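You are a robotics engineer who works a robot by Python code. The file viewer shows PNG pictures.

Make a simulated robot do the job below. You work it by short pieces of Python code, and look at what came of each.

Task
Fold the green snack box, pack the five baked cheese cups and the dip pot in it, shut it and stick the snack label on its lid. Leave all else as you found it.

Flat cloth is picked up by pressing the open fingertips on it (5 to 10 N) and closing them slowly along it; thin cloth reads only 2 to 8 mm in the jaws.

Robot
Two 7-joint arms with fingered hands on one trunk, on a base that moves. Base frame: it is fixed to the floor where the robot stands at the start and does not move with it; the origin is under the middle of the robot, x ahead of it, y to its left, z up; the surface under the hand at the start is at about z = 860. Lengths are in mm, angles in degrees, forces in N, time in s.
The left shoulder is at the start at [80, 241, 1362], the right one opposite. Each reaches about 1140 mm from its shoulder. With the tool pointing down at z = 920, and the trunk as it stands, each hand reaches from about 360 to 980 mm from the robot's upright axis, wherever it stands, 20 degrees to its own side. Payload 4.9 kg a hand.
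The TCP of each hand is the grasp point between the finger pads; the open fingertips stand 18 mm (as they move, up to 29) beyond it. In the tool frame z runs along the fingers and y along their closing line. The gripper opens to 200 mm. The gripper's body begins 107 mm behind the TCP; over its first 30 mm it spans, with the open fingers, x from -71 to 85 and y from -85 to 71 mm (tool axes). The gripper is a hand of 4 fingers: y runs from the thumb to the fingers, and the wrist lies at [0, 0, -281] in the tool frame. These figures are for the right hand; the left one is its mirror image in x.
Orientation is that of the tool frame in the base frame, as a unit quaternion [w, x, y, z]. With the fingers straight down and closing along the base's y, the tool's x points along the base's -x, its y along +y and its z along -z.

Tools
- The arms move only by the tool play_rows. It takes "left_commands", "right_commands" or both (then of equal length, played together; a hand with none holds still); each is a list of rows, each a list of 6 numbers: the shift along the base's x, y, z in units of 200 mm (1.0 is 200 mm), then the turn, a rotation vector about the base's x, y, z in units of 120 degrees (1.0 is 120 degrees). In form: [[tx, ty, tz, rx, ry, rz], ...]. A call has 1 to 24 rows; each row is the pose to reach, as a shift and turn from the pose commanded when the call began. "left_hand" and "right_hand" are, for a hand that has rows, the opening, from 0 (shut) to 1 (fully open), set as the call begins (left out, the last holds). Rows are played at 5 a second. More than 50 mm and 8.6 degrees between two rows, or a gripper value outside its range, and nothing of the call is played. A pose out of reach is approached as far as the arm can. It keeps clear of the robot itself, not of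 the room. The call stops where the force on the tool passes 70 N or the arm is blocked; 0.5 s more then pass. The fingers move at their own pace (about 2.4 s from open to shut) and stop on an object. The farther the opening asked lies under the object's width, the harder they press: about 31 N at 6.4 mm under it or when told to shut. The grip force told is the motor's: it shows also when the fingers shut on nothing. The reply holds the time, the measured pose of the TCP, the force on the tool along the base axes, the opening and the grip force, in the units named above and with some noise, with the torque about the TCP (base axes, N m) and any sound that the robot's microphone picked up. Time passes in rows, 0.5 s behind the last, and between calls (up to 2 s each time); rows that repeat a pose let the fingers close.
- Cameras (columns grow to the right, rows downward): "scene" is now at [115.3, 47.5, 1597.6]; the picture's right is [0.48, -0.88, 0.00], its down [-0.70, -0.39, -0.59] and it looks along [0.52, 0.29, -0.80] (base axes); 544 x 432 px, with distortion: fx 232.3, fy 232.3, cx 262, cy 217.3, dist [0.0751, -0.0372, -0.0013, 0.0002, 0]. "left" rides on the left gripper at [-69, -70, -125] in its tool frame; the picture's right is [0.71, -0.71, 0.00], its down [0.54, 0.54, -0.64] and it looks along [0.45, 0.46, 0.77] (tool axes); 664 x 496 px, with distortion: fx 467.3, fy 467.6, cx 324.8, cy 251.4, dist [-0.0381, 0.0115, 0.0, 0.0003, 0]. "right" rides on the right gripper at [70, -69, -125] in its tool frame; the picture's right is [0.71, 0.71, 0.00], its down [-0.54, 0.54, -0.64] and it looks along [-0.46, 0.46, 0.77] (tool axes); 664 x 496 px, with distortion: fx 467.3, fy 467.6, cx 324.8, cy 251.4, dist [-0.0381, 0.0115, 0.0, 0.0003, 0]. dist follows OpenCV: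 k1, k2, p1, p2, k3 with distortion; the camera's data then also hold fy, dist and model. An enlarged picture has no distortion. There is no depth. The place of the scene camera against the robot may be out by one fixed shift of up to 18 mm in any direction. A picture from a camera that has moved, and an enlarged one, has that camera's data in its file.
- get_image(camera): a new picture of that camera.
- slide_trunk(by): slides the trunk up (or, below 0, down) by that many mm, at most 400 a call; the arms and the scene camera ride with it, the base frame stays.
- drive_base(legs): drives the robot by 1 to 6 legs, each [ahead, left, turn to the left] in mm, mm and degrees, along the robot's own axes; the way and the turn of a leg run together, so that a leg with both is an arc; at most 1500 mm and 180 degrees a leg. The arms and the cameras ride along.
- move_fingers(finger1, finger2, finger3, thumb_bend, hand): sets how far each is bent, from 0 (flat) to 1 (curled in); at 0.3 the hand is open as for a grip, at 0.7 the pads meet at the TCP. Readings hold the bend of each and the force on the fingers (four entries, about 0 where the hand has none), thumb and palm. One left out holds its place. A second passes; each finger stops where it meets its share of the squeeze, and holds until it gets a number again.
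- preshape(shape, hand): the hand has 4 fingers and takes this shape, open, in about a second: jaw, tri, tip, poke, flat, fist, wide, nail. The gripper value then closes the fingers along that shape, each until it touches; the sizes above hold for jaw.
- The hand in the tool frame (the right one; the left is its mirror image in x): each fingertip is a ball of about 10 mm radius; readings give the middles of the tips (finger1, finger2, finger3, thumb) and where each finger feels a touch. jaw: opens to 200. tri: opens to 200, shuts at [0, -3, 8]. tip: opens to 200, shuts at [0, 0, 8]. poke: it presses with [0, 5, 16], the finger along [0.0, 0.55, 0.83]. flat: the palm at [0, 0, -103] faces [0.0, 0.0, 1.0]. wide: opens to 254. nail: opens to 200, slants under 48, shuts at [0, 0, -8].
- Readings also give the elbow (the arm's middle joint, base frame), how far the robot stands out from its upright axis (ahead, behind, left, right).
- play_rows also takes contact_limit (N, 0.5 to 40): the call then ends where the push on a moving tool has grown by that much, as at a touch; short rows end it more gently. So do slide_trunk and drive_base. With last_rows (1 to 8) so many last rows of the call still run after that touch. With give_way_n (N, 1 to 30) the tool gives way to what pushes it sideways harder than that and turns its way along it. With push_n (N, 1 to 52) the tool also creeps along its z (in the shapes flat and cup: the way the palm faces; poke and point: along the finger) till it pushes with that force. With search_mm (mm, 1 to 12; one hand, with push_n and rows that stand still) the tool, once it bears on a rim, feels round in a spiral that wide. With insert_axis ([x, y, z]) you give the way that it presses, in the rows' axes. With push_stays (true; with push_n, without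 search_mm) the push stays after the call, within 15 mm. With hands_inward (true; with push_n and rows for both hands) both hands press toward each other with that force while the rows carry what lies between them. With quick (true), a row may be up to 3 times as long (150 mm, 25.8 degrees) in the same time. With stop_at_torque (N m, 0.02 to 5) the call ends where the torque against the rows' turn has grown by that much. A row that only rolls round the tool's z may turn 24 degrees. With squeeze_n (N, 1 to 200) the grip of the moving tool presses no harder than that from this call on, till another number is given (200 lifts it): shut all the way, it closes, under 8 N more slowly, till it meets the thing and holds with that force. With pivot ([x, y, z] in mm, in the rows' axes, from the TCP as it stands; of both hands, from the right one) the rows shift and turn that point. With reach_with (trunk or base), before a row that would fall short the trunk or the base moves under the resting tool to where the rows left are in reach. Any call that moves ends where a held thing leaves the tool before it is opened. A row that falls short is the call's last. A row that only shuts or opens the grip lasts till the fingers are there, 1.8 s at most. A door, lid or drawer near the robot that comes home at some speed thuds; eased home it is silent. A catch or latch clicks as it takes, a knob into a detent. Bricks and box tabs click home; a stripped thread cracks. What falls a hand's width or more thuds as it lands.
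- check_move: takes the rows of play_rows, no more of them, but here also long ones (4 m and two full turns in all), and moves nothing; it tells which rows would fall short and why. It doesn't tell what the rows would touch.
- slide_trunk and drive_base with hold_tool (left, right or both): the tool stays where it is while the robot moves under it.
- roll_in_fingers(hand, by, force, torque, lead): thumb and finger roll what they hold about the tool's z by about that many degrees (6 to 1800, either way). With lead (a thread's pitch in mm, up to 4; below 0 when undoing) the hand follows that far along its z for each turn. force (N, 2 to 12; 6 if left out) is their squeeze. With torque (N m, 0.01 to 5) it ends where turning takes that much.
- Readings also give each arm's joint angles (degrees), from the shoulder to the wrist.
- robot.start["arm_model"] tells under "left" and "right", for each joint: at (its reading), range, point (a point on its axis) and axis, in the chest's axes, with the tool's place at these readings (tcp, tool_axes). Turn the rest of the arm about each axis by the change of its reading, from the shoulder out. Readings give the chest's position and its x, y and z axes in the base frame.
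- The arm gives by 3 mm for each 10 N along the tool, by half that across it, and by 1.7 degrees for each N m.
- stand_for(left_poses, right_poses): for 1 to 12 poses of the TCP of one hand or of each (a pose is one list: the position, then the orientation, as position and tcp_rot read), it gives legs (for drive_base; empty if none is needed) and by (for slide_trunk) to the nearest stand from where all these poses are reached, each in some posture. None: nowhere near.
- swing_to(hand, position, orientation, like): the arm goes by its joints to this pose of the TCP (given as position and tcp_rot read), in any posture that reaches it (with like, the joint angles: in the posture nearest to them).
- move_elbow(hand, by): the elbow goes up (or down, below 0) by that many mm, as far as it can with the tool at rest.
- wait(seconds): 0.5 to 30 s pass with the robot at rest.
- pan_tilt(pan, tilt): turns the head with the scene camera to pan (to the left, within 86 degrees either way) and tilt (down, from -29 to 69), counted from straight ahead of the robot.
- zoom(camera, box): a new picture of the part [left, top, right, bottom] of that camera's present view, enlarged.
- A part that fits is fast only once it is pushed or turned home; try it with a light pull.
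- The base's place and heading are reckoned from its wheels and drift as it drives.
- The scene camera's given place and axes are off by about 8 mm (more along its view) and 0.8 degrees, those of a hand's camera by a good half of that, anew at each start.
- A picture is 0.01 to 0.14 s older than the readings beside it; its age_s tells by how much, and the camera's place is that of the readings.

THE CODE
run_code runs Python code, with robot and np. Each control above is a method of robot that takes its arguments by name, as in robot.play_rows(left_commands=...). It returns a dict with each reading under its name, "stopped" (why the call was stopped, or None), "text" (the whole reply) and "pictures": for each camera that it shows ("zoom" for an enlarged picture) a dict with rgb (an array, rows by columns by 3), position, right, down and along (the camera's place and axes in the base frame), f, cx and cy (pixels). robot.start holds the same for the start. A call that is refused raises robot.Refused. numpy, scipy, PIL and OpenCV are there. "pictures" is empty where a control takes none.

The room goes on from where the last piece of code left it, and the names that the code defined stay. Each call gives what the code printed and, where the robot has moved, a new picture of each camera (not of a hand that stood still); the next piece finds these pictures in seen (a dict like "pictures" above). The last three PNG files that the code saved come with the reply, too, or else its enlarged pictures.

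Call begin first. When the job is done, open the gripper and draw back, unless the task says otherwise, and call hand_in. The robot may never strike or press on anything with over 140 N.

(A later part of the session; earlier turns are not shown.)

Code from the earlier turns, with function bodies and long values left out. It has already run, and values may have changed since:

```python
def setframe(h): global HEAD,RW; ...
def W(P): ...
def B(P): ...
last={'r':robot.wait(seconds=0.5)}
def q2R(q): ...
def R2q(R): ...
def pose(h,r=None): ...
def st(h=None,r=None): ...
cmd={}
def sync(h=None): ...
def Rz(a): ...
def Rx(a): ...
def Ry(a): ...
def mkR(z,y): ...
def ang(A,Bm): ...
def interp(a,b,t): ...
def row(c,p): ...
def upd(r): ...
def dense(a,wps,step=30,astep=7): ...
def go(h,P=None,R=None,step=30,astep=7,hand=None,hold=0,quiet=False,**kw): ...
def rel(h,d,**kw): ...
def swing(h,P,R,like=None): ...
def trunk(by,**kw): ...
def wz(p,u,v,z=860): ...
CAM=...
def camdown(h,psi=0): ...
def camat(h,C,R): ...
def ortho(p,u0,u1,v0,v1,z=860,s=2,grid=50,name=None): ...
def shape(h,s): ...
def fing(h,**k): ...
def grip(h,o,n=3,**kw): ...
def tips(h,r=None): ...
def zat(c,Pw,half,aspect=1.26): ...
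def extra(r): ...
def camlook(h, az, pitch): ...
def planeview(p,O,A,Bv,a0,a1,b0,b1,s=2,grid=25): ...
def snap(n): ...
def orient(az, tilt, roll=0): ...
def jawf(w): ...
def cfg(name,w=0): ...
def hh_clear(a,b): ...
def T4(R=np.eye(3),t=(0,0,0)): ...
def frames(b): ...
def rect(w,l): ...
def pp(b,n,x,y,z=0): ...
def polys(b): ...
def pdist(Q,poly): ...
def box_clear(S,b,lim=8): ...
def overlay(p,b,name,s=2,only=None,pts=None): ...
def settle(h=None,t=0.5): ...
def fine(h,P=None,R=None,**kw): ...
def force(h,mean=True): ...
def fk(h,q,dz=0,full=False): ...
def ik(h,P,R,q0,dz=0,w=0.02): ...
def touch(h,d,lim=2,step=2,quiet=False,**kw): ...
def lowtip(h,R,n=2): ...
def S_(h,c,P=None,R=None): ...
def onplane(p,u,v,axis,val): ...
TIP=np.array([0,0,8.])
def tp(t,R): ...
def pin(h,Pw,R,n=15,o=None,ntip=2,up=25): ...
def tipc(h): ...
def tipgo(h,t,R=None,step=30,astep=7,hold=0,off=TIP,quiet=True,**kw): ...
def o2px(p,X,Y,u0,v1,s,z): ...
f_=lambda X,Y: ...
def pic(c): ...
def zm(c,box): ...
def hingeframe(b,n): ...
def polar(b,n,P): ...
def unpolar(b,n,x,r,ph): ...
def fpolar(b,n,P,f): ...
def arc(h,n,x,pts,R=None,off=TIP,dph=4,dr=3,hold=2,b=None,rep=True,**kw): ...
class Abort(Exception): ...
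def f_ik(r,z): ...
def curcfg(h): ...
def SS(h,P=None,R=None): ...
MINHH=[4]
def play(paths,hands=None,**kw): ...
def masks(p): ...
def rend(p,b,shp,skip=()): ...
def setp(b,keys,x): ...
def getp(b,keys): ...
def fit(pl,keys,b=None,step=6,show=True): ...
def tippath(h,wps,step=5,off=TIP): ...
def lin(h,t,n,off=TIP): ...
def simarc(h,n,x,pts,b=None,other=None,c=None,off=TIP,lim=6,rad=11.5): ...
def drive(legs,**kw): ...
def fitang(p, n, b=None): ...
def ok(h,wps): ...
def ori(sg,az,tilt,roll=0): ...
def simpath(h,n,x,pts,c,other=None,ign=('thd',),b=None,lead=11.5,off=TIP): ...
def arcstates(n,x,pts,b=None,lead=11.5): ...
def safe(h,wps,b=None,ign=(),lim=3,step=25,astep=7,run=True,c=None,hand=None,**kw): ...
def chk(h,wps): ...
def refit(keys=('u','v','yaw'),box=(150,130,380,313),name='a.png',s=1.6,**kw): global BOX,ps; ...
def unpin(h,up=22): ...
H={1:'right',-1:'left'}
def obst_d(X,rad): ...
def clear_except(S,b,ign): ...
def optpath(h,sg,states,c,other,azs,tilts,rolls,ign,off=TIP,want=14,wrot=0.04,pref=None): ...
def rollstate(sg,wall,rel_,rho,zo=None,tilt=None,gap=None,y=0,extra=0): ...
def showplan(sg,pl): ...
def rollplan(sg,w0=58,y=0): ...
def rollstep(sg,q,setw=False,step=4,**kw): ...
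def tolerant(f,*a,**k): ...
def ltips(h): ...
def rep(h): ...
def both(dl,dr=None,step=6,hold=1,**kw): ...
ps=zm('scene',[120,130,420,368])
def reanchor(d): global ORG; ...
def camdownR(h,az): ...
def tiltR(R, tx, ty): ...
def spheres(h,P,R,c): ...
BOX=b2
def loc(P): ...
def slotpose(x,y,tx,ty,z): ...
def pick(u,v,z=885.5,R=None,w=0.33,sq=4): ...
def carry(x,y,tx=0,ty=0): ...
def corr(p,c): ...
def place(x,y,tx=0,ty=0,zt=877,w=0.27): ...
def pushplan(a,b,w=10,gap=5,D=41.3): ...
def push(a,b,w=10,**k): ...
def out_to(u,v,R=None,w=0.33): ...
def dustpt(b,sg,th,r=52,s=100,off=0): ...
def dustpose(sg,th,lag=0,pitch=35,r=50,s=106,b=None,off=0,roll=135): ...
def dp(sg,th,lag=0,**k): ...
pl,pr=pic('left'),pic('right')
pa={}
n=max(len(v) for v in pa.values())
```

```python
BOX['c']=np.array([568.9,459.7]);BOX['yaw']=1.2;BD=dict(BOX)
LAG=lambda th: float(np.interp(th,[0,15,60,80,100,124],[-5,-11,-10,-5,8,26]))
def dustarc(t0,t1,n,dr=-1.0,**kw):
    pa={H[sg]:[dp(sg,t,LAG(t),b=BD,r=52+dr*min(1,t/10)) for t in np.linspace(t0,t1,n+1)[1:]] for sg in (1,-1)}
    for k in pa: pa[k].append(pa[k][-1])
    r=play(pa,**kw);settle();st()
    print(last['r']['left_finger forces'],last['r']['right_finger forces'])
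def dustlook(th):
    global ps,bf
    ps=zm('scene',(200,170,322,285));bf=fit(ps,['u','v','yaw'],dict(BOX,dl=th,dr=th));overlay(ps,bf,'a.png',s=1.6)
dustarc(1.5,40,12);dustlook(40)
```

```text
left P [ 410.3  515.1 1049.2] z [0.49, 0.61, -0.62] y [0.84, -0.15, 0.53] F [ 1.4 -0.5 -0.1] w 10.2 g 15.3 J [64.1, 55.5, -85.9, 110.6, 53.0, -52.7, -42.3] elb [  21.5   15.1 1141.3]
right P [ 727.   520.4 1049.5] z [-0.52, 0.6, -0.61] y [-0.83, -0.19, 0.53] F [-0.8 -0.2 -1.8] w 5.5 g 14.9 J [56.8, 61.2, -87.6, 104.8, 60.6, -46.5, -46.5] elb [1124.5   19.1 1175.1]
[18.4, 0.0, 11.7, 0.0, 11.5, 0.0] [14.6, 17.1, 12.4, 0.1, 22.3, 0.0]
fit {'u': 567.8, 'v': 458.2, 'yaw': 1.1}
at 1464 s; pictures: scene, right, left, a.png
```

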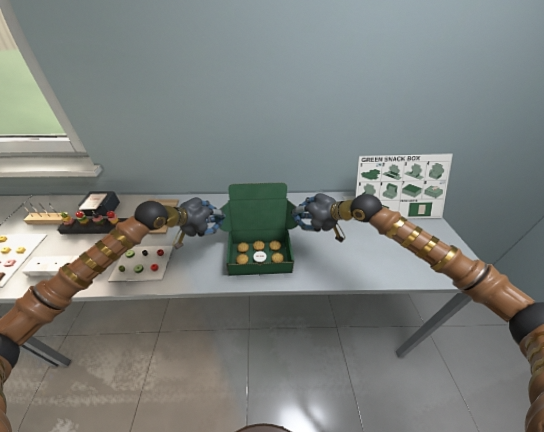

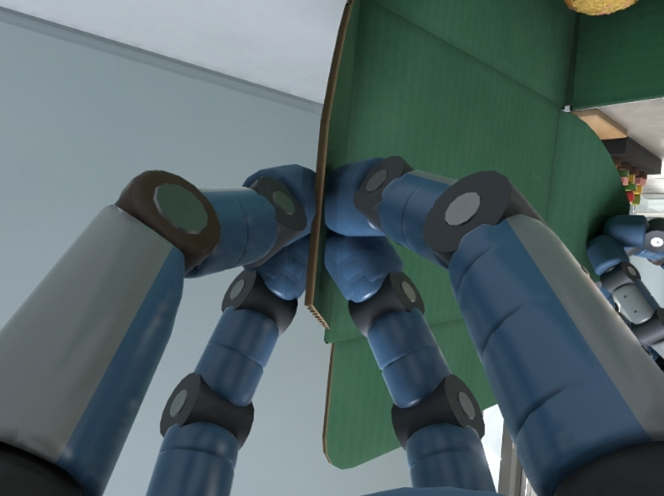

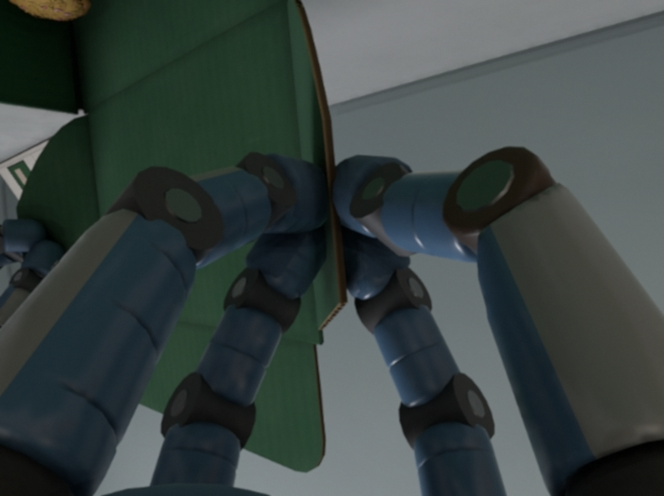

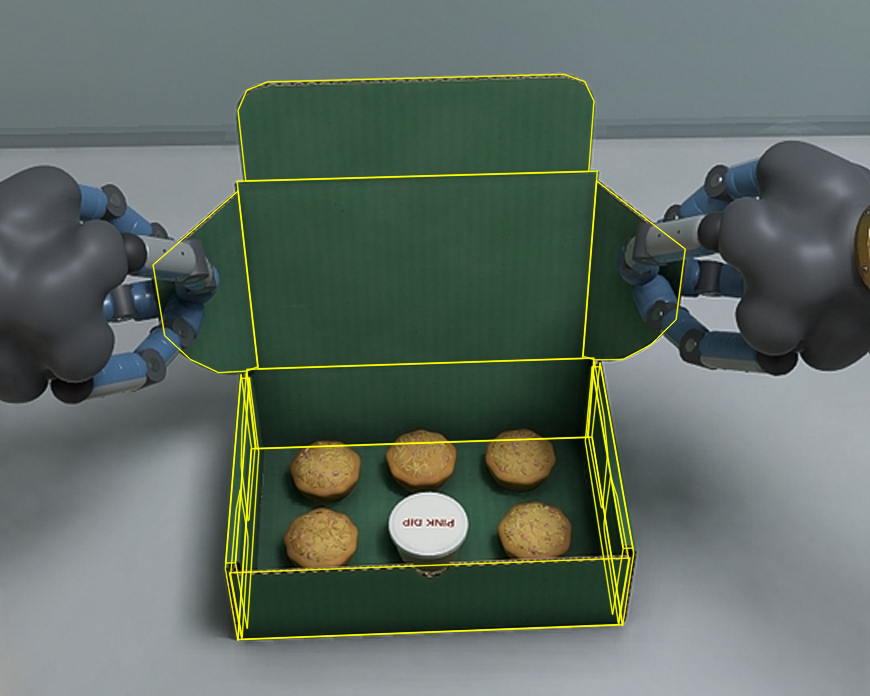

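```python
dustarc(40,95,16);dustlook(95)
```

```text
left P [ 459.   495.5 1050.6] z [-0.01, 0.77, -0.64] y [0.66, 0.48, 0.58] F [-1.8  0.  -0.6] w 9.7 g 15.0 J [44.8, 41.3, -78.2, 118.3, 5.1, -87.8, 8.2] elb [ 150.1   56.3 1062.3]
right P [ 680.6  501.1 1051. ] z [-0.02, 0.77, -0.63] y [-0.68, 0.45, 0.58] F [ 2.5  0.5 -1.4] w 5.5 g 15.0 J [41.0, 46.2, -80.1, 115.2, 9.8, -82.5, 9.1] elb [1003.8   50.7 1088.9]
[18.5, 18.4, 13.0, 0.1, 12.0, 0.0] [15.0, 14.7, 14.4, 0.1, 24.4, 0.0]
fit {'u': 568.5, 'v': 456.0, 'yaw': 1.0}
at 1469 s; pictures: scene, right, left, a.png
```

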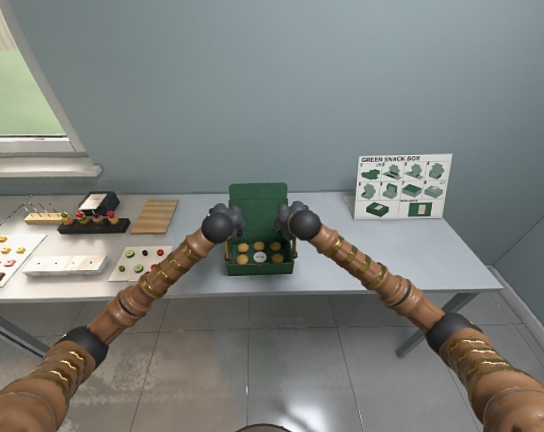

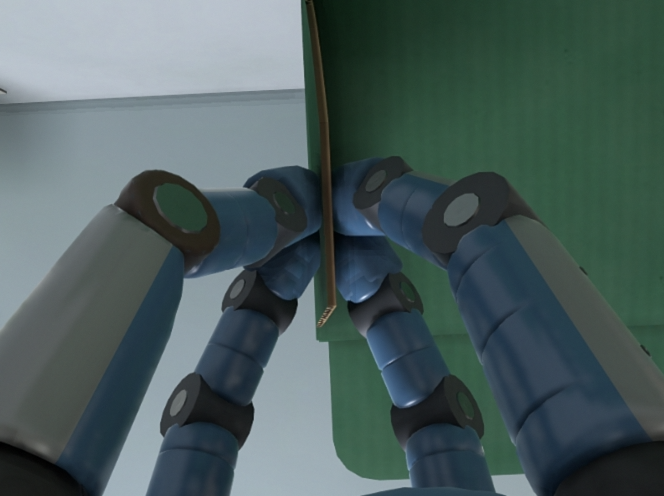

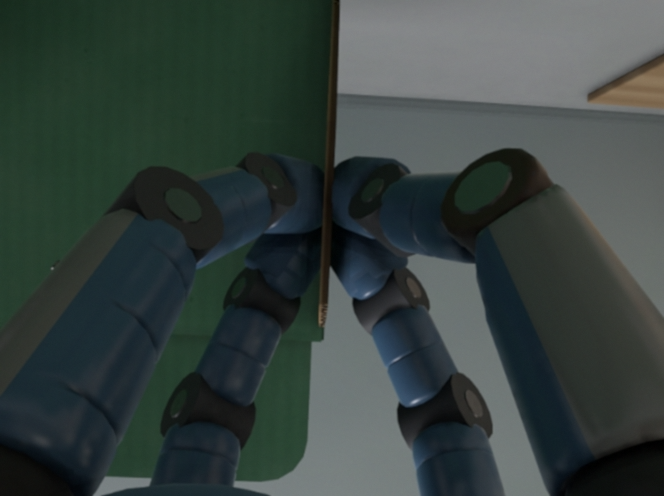

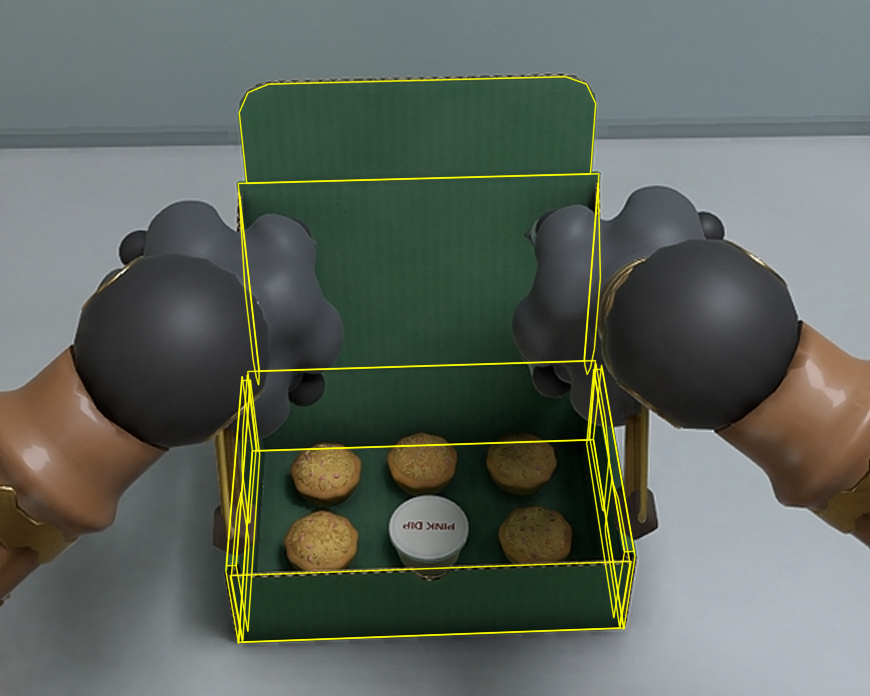

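```python
play({k:[cmd[k]]*3 for k in ('left','right')},{'left':0,'right':0},squeeze_n=7)
dustarc(95,115,8);dustlook(115)
pl,pr=pic('left'),pic('right')
overlay(pl,bf,'b.png',s=1.3,only=['dl','lid']);overlay(pr,bf,'c.png',s=1.3,only=['dr','lid']);pass
```

```text
left P [ 475.1  501.2 1051.3] z [-0.05, 0.79, -0.61] y [0.5, 0.54, 0.68] F [-2.7 -0.2 -1.1] w 9.3 g 7.0 J [40.3, 38.5, -75.6, 116.8, -1.4, -88.6, 18.8] elb [ 180.8   58.3 1049.8]
right P [ 663.6  506.3 1051. ] z [0.02, 0.79, -0.61] y [-0.53, 0.52, 0.67] F [ 3.4 -1.4 -0.2] w 3.8 g 7.2 J [36.4, 42.7, -76.6, 113.6, 3.5, -84.4, 18.7] elb [ 969.2   50.7 1071.3]
[0.0, 11.6, 8.3, 0.1, 7.2, 0.0] [7.1, 8.4, 0.0, 0.1, 16.0, 0.0]
fit {'u': 567.0, 'v': 459.3, 'yaw': 1.1}
at 1473 s; pictures: scene, right, left, a.png, b.png, c.png
```

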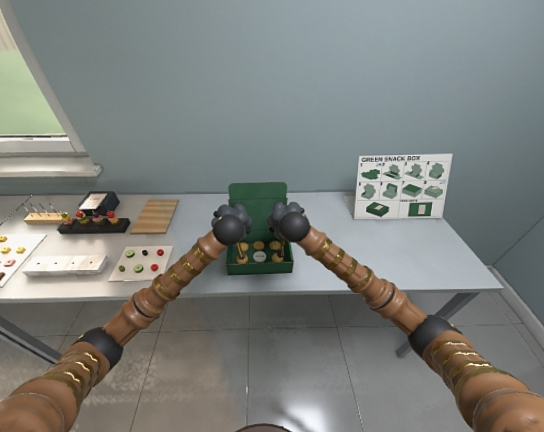

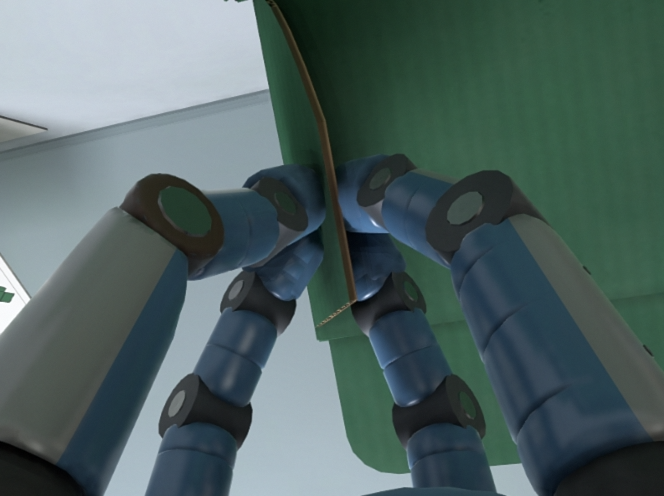

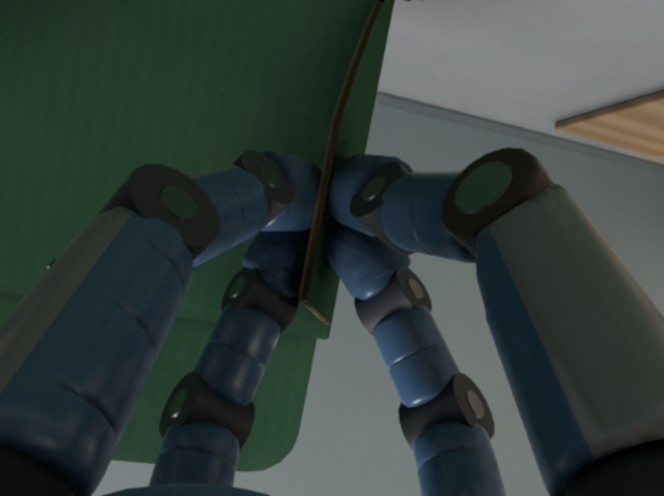

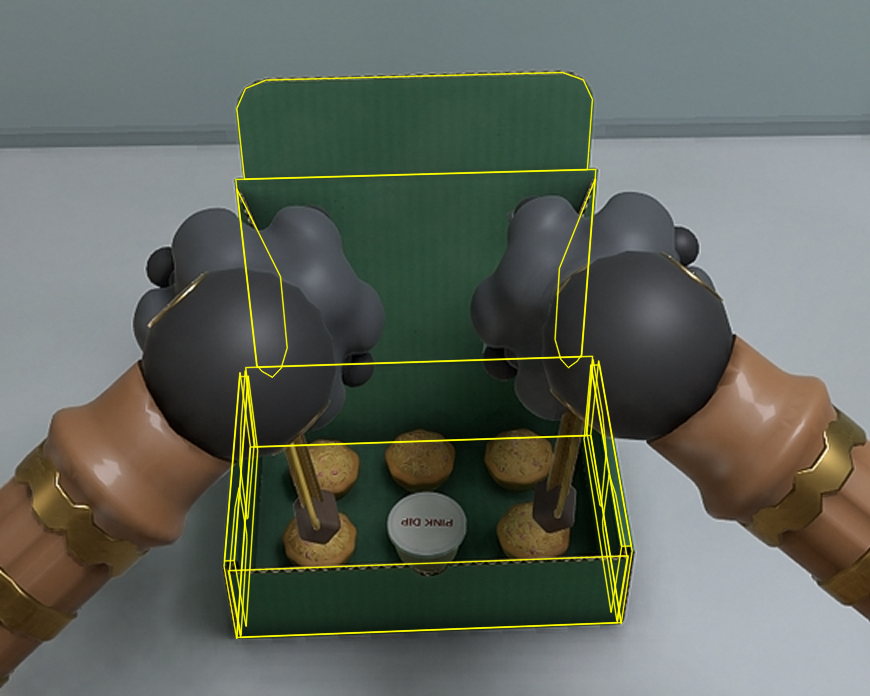

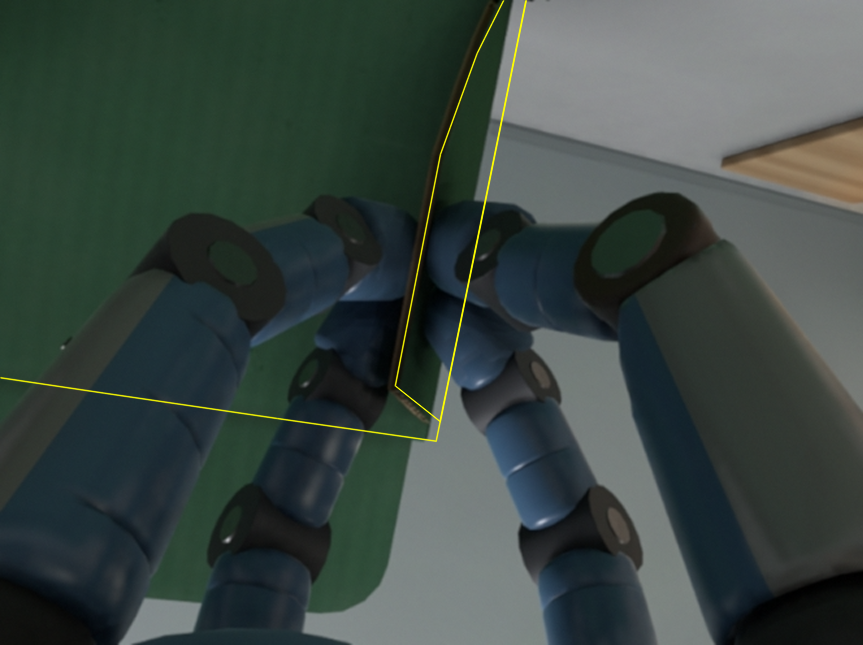

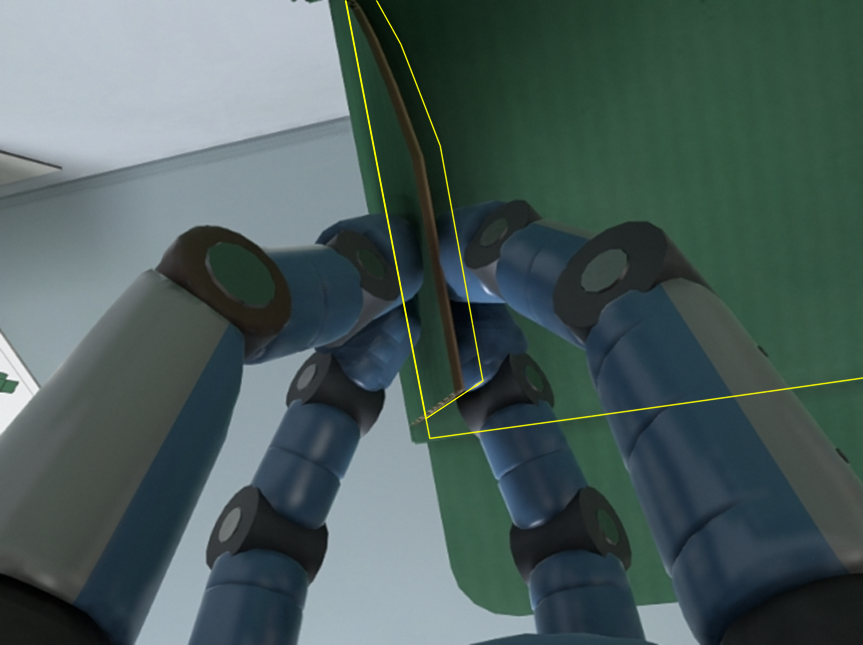

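```python
print(MINHH)
dustarc(115,123,4)
dustarc(123,91,10)
play({k:[cmd[k]]*6 for k in ('left','right')},{'left':0.25,'right':0.25});settle()
bb=dict(BOX,c=np.array([570.3,459.3]),yaw=1.1,dl=90,dr=90)
pl,pr=pic('left'),pic('right')
overlay(pl,bb,'b.png',s=1.3,only=['dl','lid']);overlay(pr,bb,'c.png',s=1.3,only=['dr','lid']);pass
```

```text
[4]
left P [ 481.5  504.9 1049.7] z [-0.07, 0.81, -0.58] y [0.44, 0.55, 0.71] F [-5.3 -1.4  3.2] w 10.0 g 6.5 J [38.5, 37.2, -74.8, 115.8, -5.1, -88.4, 22.9] elb [ 192.4   55.6 1041.2]
right P [ 658.7  508.5 1050.2] z [0.04, 0.81, -0.59] y [-0.46, 0.54, 0.71] F [ 6.4 -0.2 -2. ] w 5.0 g 6.9 J [35.0, 41.6, -76.1, 112.8, 0.1, -84.2, 23.2] elb [ 958.5   49.8 1062.1]
[8.5, 12.3, 12.6, 0.0, 6.9, 0.1] [8.0, 9.1, 10.7, 0.0, 16.8, 0.0]
left P [ 455.2  496.3 1051.5] z [0.01, 0.77, -0.64] y [0.69, 0.46, 0.56] F [ 0.4  0.1 -1.1] w 10.1 g 7.1 J [46.2, 42.1, -79.1, 118.7, 6.6, -86.7, 6.1] elb [ 142.5   54.5 1064.3]
right P [ 683.5  499.8 1051.5] z [-0.04, 0.77, -0.64] y [-0.71, 0.43, 0.56] F [-0.8  0.3 -1.7] w 5.6 g 7.1 J [41.9, 47.1, -80.5, 115.2, 11.6, -81.8, 6.8] elb [1010.8   49.6 1093. ]
[9.3, 10.2, 5.9, 0.0, 5.2, 0.0] [7.6, 7.5, 7.0, 0.0, 12.6, 0.1]
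at 1480 s; pictures: scene, right, left, b.png, c.png
```

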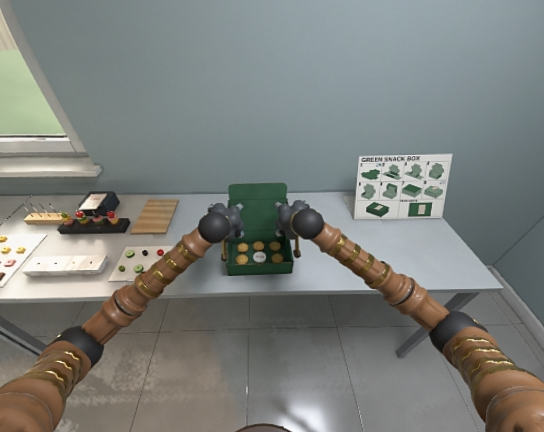

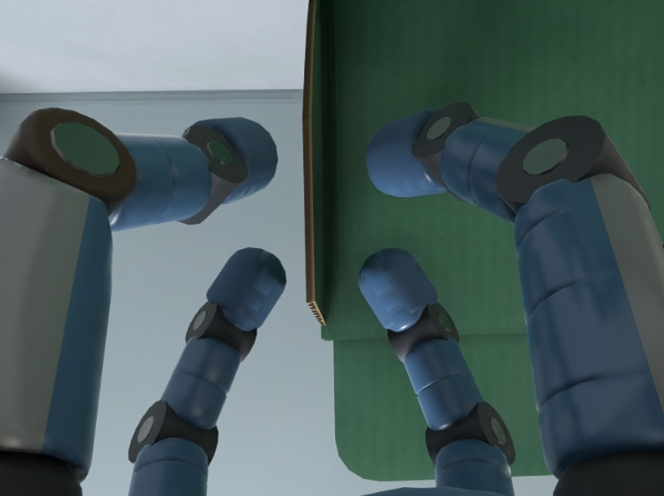

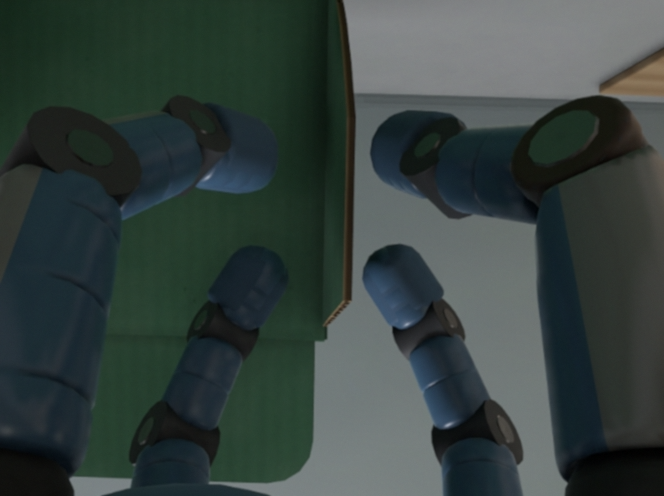

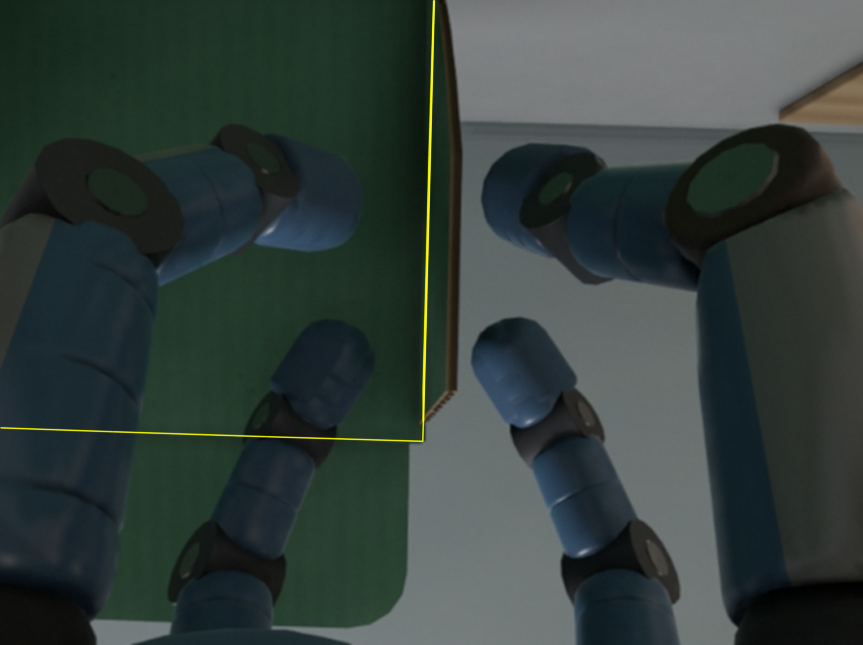

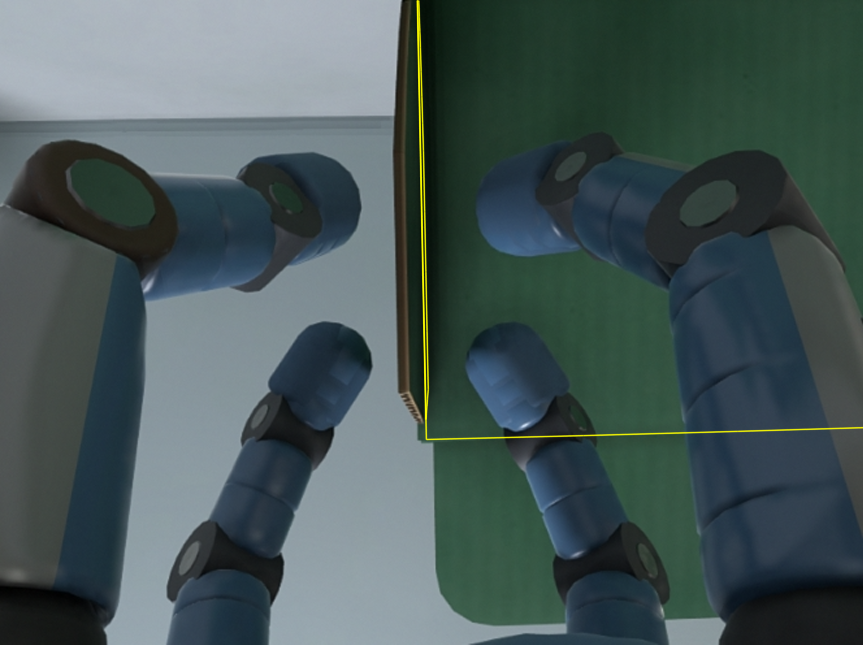

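```python
BOX=dict(bb,dl=85,dr=87);BD=dict(BOX)
def dpush(sg,th,lag,w=36,r=50,s=102,gap=0):
    P,R=dp(sg,th,lag,b=BD,r=r,s=s,off=-11.5-gap)
    k='dr' if sg>0 else 'dl';en=frames(dict(BD,**{k:th}))[k][:3,2]
    n=en-R[:,2]*(en@R[:,2]);n/=np.linalg.norm(n)
    return P+n*(10+w/2)*0.7071,R
L2=lambda th: float(np.interp(th,[85,100,125],[0,12,36]))
for th in (88,100,115,125):
    A=[spheres(H[sg],*dpush(sg,th,L2(th)),cfg('jaw',36)) for sg in (1,-1)]
    print(th,hh_clear(*A),box_clear(A[0],dict(BD,dr=th,dl=th),20))
def dpusharc(ths,**kw):
    pa={H[sg]:[dpush(sg,t[i],L2(t[i])) for t in ths] for i,sg in enumerate((-1,1))}
    for k in pa: pa[k]=dense(cmd[k],pa[k],8,4)
    n=max(len(v) for v in pa.values())
    for k in pa: pa[k]+=[pa[k][-1]]*(n+1-len(pa[k]))
    r=play(pa,**kw);settle();st();print(last['r']['left_finger forces'],last['r']['right_finger forces'])
def dview(l,r_):
    global pl,pr
    pl,pr=pic('left'),pic('right');b_=dict(BOX,dl=l,dr=r_)
    overlay(pl,b_,'b.png',s=1.3,only=['dl','lid']);overlay(pr,b_,'c.png',s=1.3,only=['dr','lid'])
dpusharc([(86,87)])
play({k:[cmd[k]]*4 for k in ('left','right')},{'left':0.18,'right':0.18})
dpusharc([(t,t) for t in np.linspace(90,118,8)]);dview(118,118)
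```

```text
88 (np.float64(99.0), 'palm', 'palm') {'dr': (-1.0, 'f3d')}
100 (np.float64(72.7), 'f1p', 'f1p') {'dr': (-1.0, 'f3d')}
115 (np.float64(40.4), 'f1p', 'f1p') {'dr': (-1.0, 'f3d')}
125 (np.float64(20.3), 'f1p', 'f1p') {'dr': (-1.0, 'f3d')}
left P [ 459.8  494.9 1049.6] z [0.06, 0.77, -0.64] y [0.72, 0.41, 0.56] F [0.4 0.  0.5] w 49.7 g 0.1 J [47.8, 42.3, -79.8, 118.9, 9.3, -83.8, 3.0] elb [ 135.2   51.  1065.8]
right P [ 681.5  500.  1051. ] z [-0.08, 0.77, -0.64] y [-0.73, 0.38, 0.56] F [-0.1  0.2 -0.3] w 50.0 g 0.1 J [43.5, 47.3, -81.2, 115.5, 13.9, -79.0, 4.0] elb [1017.8   45.3 1092.5]
[0.0, 0.0, 0.1, 0.0, 0.1, 0.1] [0.0, 0.0, 0.1, 0.0, 0.0, 0.0]
  >> stopped in row 2 (left hand): the held thing left the tool; the commanded pose is now the measured one
left P [ 459.8  494.9 1049.5] z [0.06, 0.77, -0.64] y [0.72, 0.41, 0.56] F [-0.3 -0.4  0. ] w 36.0 g 0.1 J [47.8, 42.3, -79.8, 118.9, 9.3, -83.9, 3.0] elb [ 138.5   52.4 1067.4]
right P [ 681.4  500.  1051. ] z [-0.08, 0.77, -0.64] y [-0.73, 0.38, 0.56] F [ 0.1  0.6 -0.4] w 36.1 g 0.0 J [43.5, 47.3, -81.2, 115.5, 13.9, -79.0, 4.0] elb [1017.8   45.3 1092.5]
STOPPED stopped in row 2 (left hand): the held thing left the tool; the commanded pose is now the measured one
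Traceback (most recent call last):
  File "code146", line 22, in <module>
    play({k:[cmd[k]]*4 for k in ('left','right')},{'left':0.18,'right':0.18})
    ~~~~^^^^^^^^^^^^^^^^^^^^^^^^^^^^^^^^^^^^^^^^^^^^^^^^^^^^^^^^^^^^^^^^^^^^^
  File "code44", line 23, in play
    return _play2(paths,hands,**kw)
  File "code43", line 7, in play
    st(); raise Abort(str(r['stopped']))
          ^^^^^^^^^^^^^^^^^^^^^^^^^^^^^^
Abort: stopped in row 2 (left hand): the held thing left the tool; the commanded pose is now the measured one
at 1484 s; pictures: scene, right, left
```

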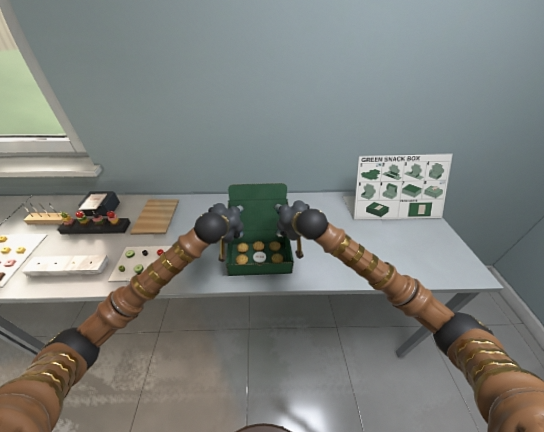

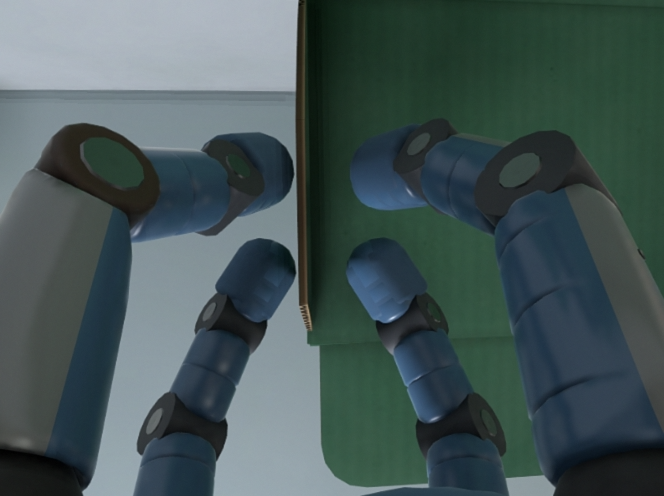

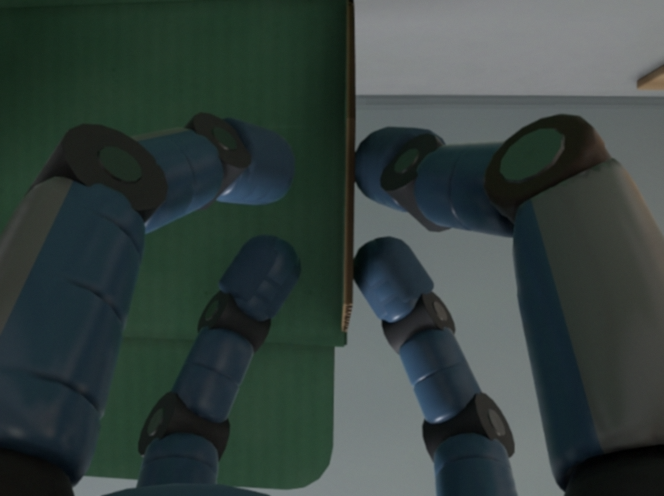

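```python
sync()
tolerant(dpusharc,[(t,t) for t in np.linspace(90,120,8)]);dview(120,120)
```

```text
left P [ 486.2  502.2 1054.9] z [0.08, 0.83, -0.56] y [0.46, 0.46, 0.76] F [-0.6 -0.3  0. ] w 34.6 g 0.0 J [44.9, 34.2, -75.9, 118.8, 0.3, -79.1, 16.2] elb [ 177.7   25.4 1026.2]
right P [ 653.   502.1 1054.9] z [-0.12, 0.82, -0.56] y [-0.48, 0.45, 0.76] F [ 1.6 -1.   0.1] w 35.5 g 0.0 J [40.8, 38.9, -77.0, 115.6, 5.5, -75.2, 16.8] elb [ 975.6   19.2 1051.3]
[0.1, 0.1, 0.4, 0.1, 0.9, 0.0] [0.1, 0.0, 1.1, 0.0, 0.7, 0.1]
at 1487 s; pictures: scene, right, left, b.png, c.png
```

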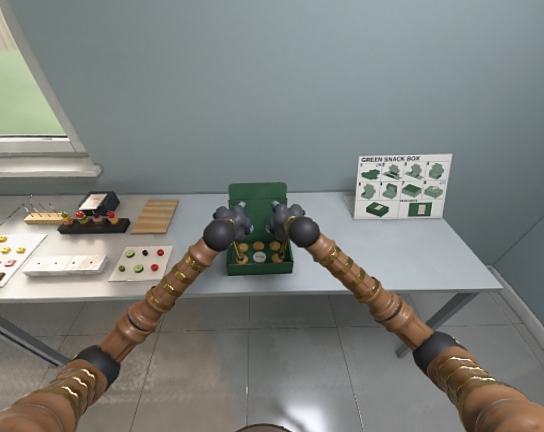

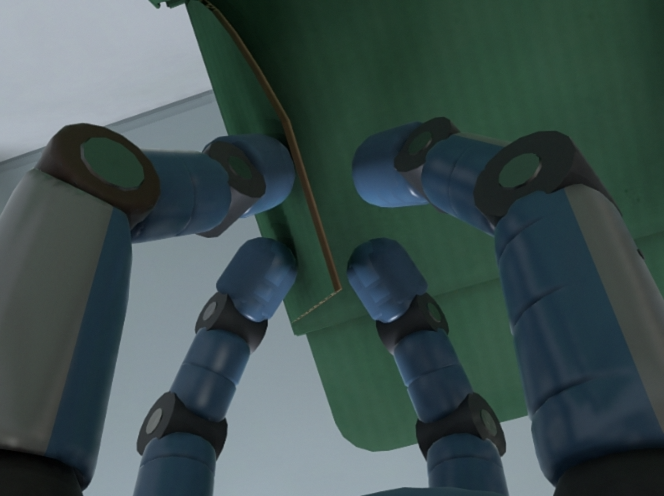

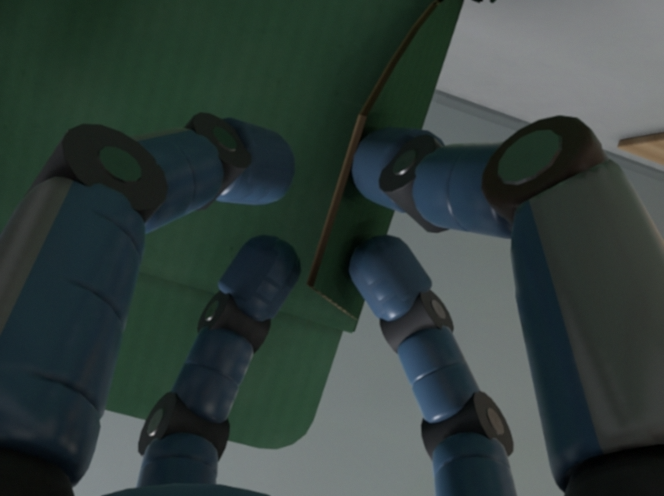

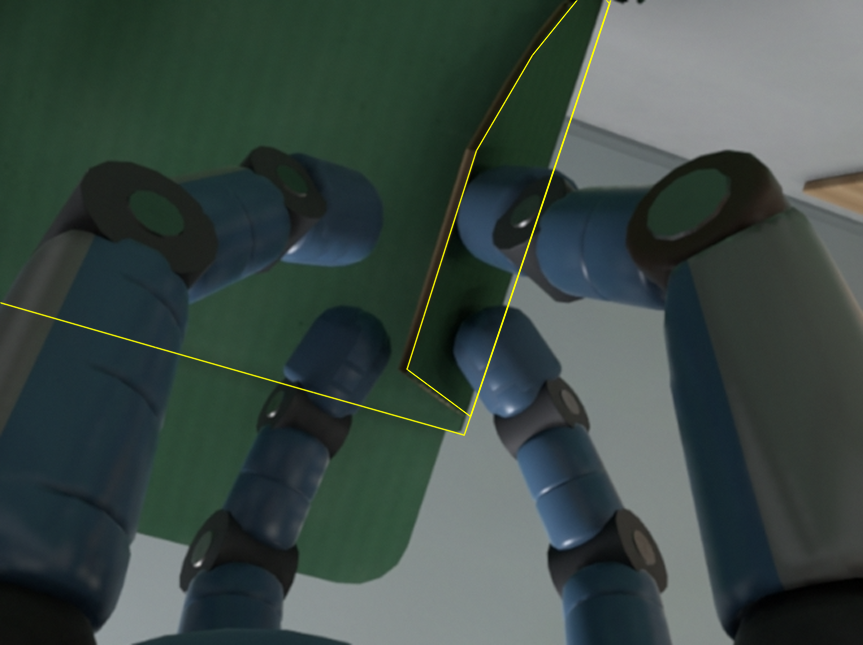

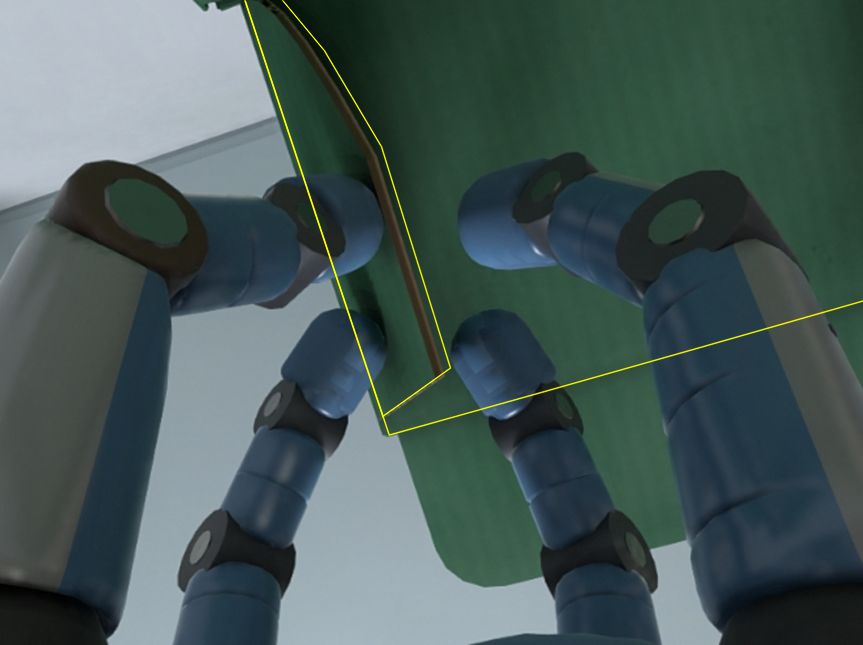

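```python
tolerant(dpusharc,[(122.5,123),(125,126)])
tolerant(dpusharc,[(t,t) for t in np.linspace(120,85,8)]);dview(90,90)
```

```text
left P [ 491.3  503.5 1056.1] z [0.09, 0.84, -0.53] y [0.43, 0.45, 0.79] F [-1.2  0.   0.4] w 34.4 g 0.0 J [44.8, 32.8, -75.9, 118.5, -1.9, -77.2, 18.0] elb [ 186.    18.  1020.1]
right P [ 644.9  505.8 1054.9] z [-0.1, 0.84, -0.53] y [-0.43, 0.45, 0.78] F [ 1.5 -0.   0.3] w 35.0 g 0.1 J [39.5, 37.1, -76.5, 115.2, 1.5, -74.6, 19.9] elb [ 963.    17.4 1040.7]
[0.0, 0.0, 0.6, 0.0, 0.8, 0.0] [0.1, 0.0, 0.8, 0.0, 0.9, 0.0]
left P [ 457.   497.6 1051.5] z [0.05, 0.77, -0.63] y [0.73, 0.4, 0.55] F [-0.6 -0.2  0.2] w 36.0 g 0.0 J [47.8, 42.2, -79.8, 118.8, 8.7, -83.6, 1.8] elb [ 134.8   50.6 1064.1]
right P [ 681.1  501.7 1048.2] z [-0.09, 0.77, -0.64] y [-0.75, 0.37, 0.55] F [-0.8 -0.4  0.2] w 36.4 g 0.1 J [43.5, 47.2, -81.2, 115.2, 14.1, -78.5, 2.6] elb [1019.    45.8 1091.7]
[0.1, 0.0, 0.0, 0.0, 0.0, 0.0] [0.0, 0.0, 0.1, 0.1, 0.0, 0.0]
at 1491 s; pictures: scene, right, left, b.png, c.png
```

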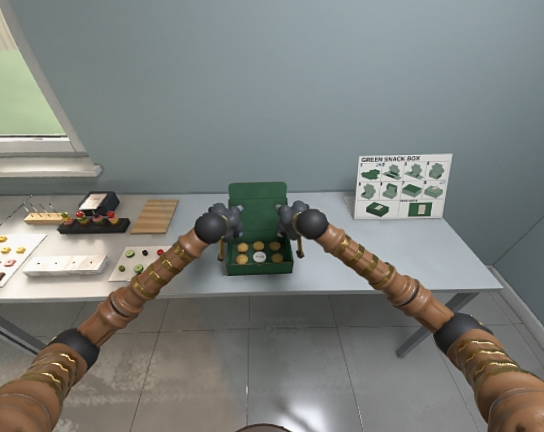

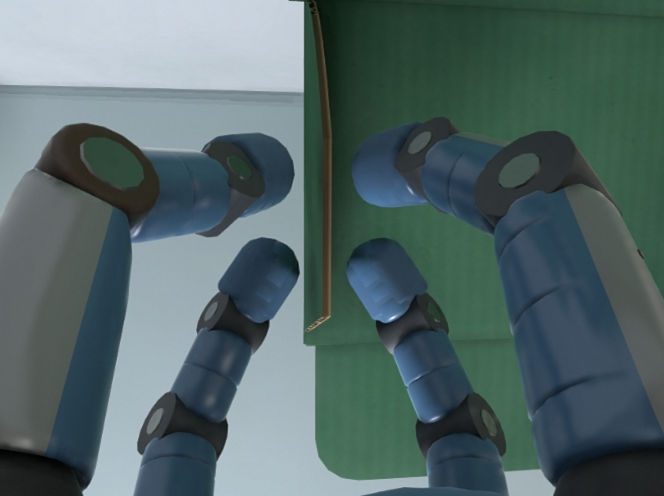

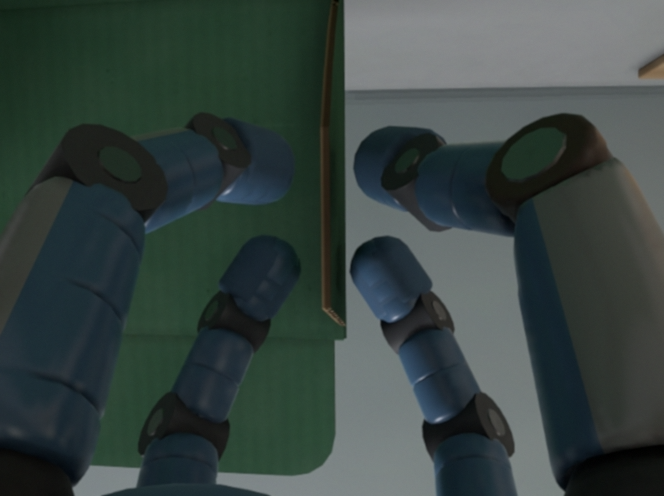

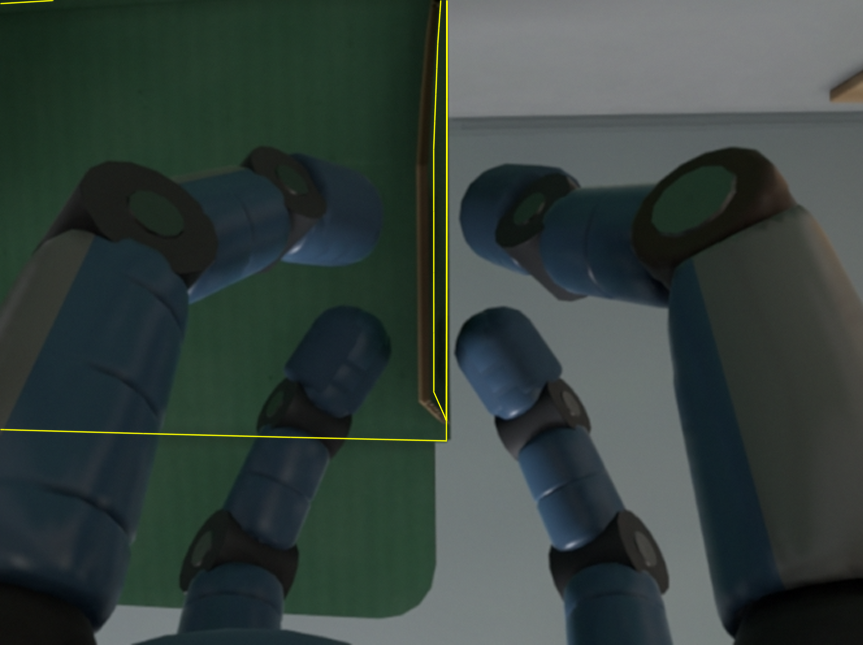

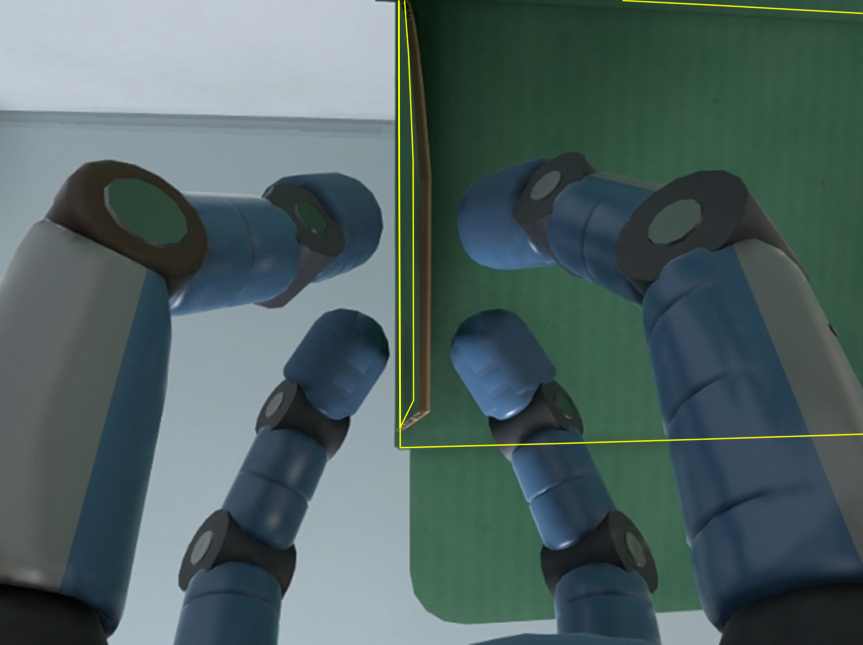

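```python
BOX=dict(BOX,dl=92,dr=93)
pa={}
for sg in (1,-1):
    hh=H[sg];P,R=cmd[hh];P1=P-R[:,2]*50+[sg*-2,0,0]
    pa[hh]=dense(cmd[hh],[(P1,R),(P1+[sg*170,-30,30],Rz(sg*25)@R)],15,4)
play(pa);settle()
refit(keys=('u','v','yaw','lid'),box=(200,170,322,285))
def tuckpose(th,lid,lag=0,pitch=0,r=55,x=0,roll=45,b=None,off=0):
    b=dict(b or BOX,tuck=th,lid=lid);F=frames(b)['tuck']
    er=F[:3,1];es=F[:3,0];en=F[:3,2]
    p=np.radians(pitch);back=er*np.cos(p)+es*np.sin(p);up=-er*np.sin(p)+es*np.cos(p)
    l=np.radians(lag);back=back*np.cos(l)-en*np.sin(l)
    R=mkR(-back,up)@Rz(roll)
    return pp(b,'tuck',x,r,off)-R@TIP,R
for roll in (-135,-45,45,135):
  for dz in (0,100):
    q0=last['r']['right_joint angles'];o=[]
    for th,lid,lag in [(94,10,20),(60,7,0),(30,4,-10),(0,0.4,-8)]:
        P,R=tuckpose(th,lid,lag,roll=roll);q0,e=ik('right',P,R,q0,dz);o.append((np.round(q0).astype(int).tolist(),round(e)))
    print(roll,dz,(R@CAM['right'][0]).round(),o)
```

```text
fit {'u': 566.9, 'v': 457.8, 'yaw': 1.1, 'lid': -0.4}
-135 0 [   1. -106.  119.] [([34, 31, -85, 115, -33, -70, 15], 0), ([23, 42, -71, 116, -7, -88, 8], 0), ([12, 55, -55, 102, 20, -103, 3], 0), ([-3, 73, -41, 55, 42, -113, -10], 0)]
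-135 100 [   1. -106.  119.] [([40, 24, -91, 106, -43, -59, 21], 0), ([28, 35, -78, 110, -15, -78, 10], 0), ([16, 48, -62, 100, 15, -94, 5], 0), ([-2, 67, -46, 55, 42, -105, -10], 0)]
-45 0 [-98.  -9. 125.] [([27, 18, -69, 115, -36, -62, 92], 0), ([16, 33, -59, 116, -13, -86, 87], 0), ([6, 49, -44, 102, 12, -105, 85], 0), ([-6, 71, -33, 55, 33, -115, 77], 0)]
-45 100 [-98.  -9. 125.] [([83, -51, -71, 106, 22, -21, -28], 0), ([92, -66, -77, 110, -17, -38, -9], 0), ([106, -66, -97, 100, -49, -65, 16], 0), ([107, -66, -103, 94, -64, -82, 26], 145)]
45 0 [ -1.  90. 131.] [([14, 94, -128, 115, 1, -92, -98], 0), ([19, 101, -117, 116, 24, -78, -109], 0), ([21, 102, -104, 102, 59, -68, -137], 0), ([9, 95, -91, 63, 90, -88, -172], 24)]
45 100 [ -1.  90. 131.] [([11, 85, -134, 106, -6, -91, -94], 0), ([15, 94, -125, 110, 16, -77, -103], 0), ([18, 98, -113, 100, 51, -63, -130], 0), ([9, 91, -99, 62, 90, -79, -172], 22)]
135 0 [ 98.  -7. 125.] [([29, 65, -107, 115, -19, -87, -42], 0), ([27, 70, -94, 116, 9, -88, -52], 0), ([22, 74, -78, 102, 39, -91, -66], 0), ([4, 82, -64, 55, 66, -103, -93], 0)]
135 100 [ 98.  -7. 125.] [([29, 58, -113, 106, -28, -81, -37], 0), ([28, 64, -102, 110, 0, -82, -48], 0), ([23, 69, -86, 100, 33, -84, -64], 0), ([4, 76, -69, 55, 64, -96, -93], 0)]
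at 1496 s; pictures: scene, right, left, a.png
```

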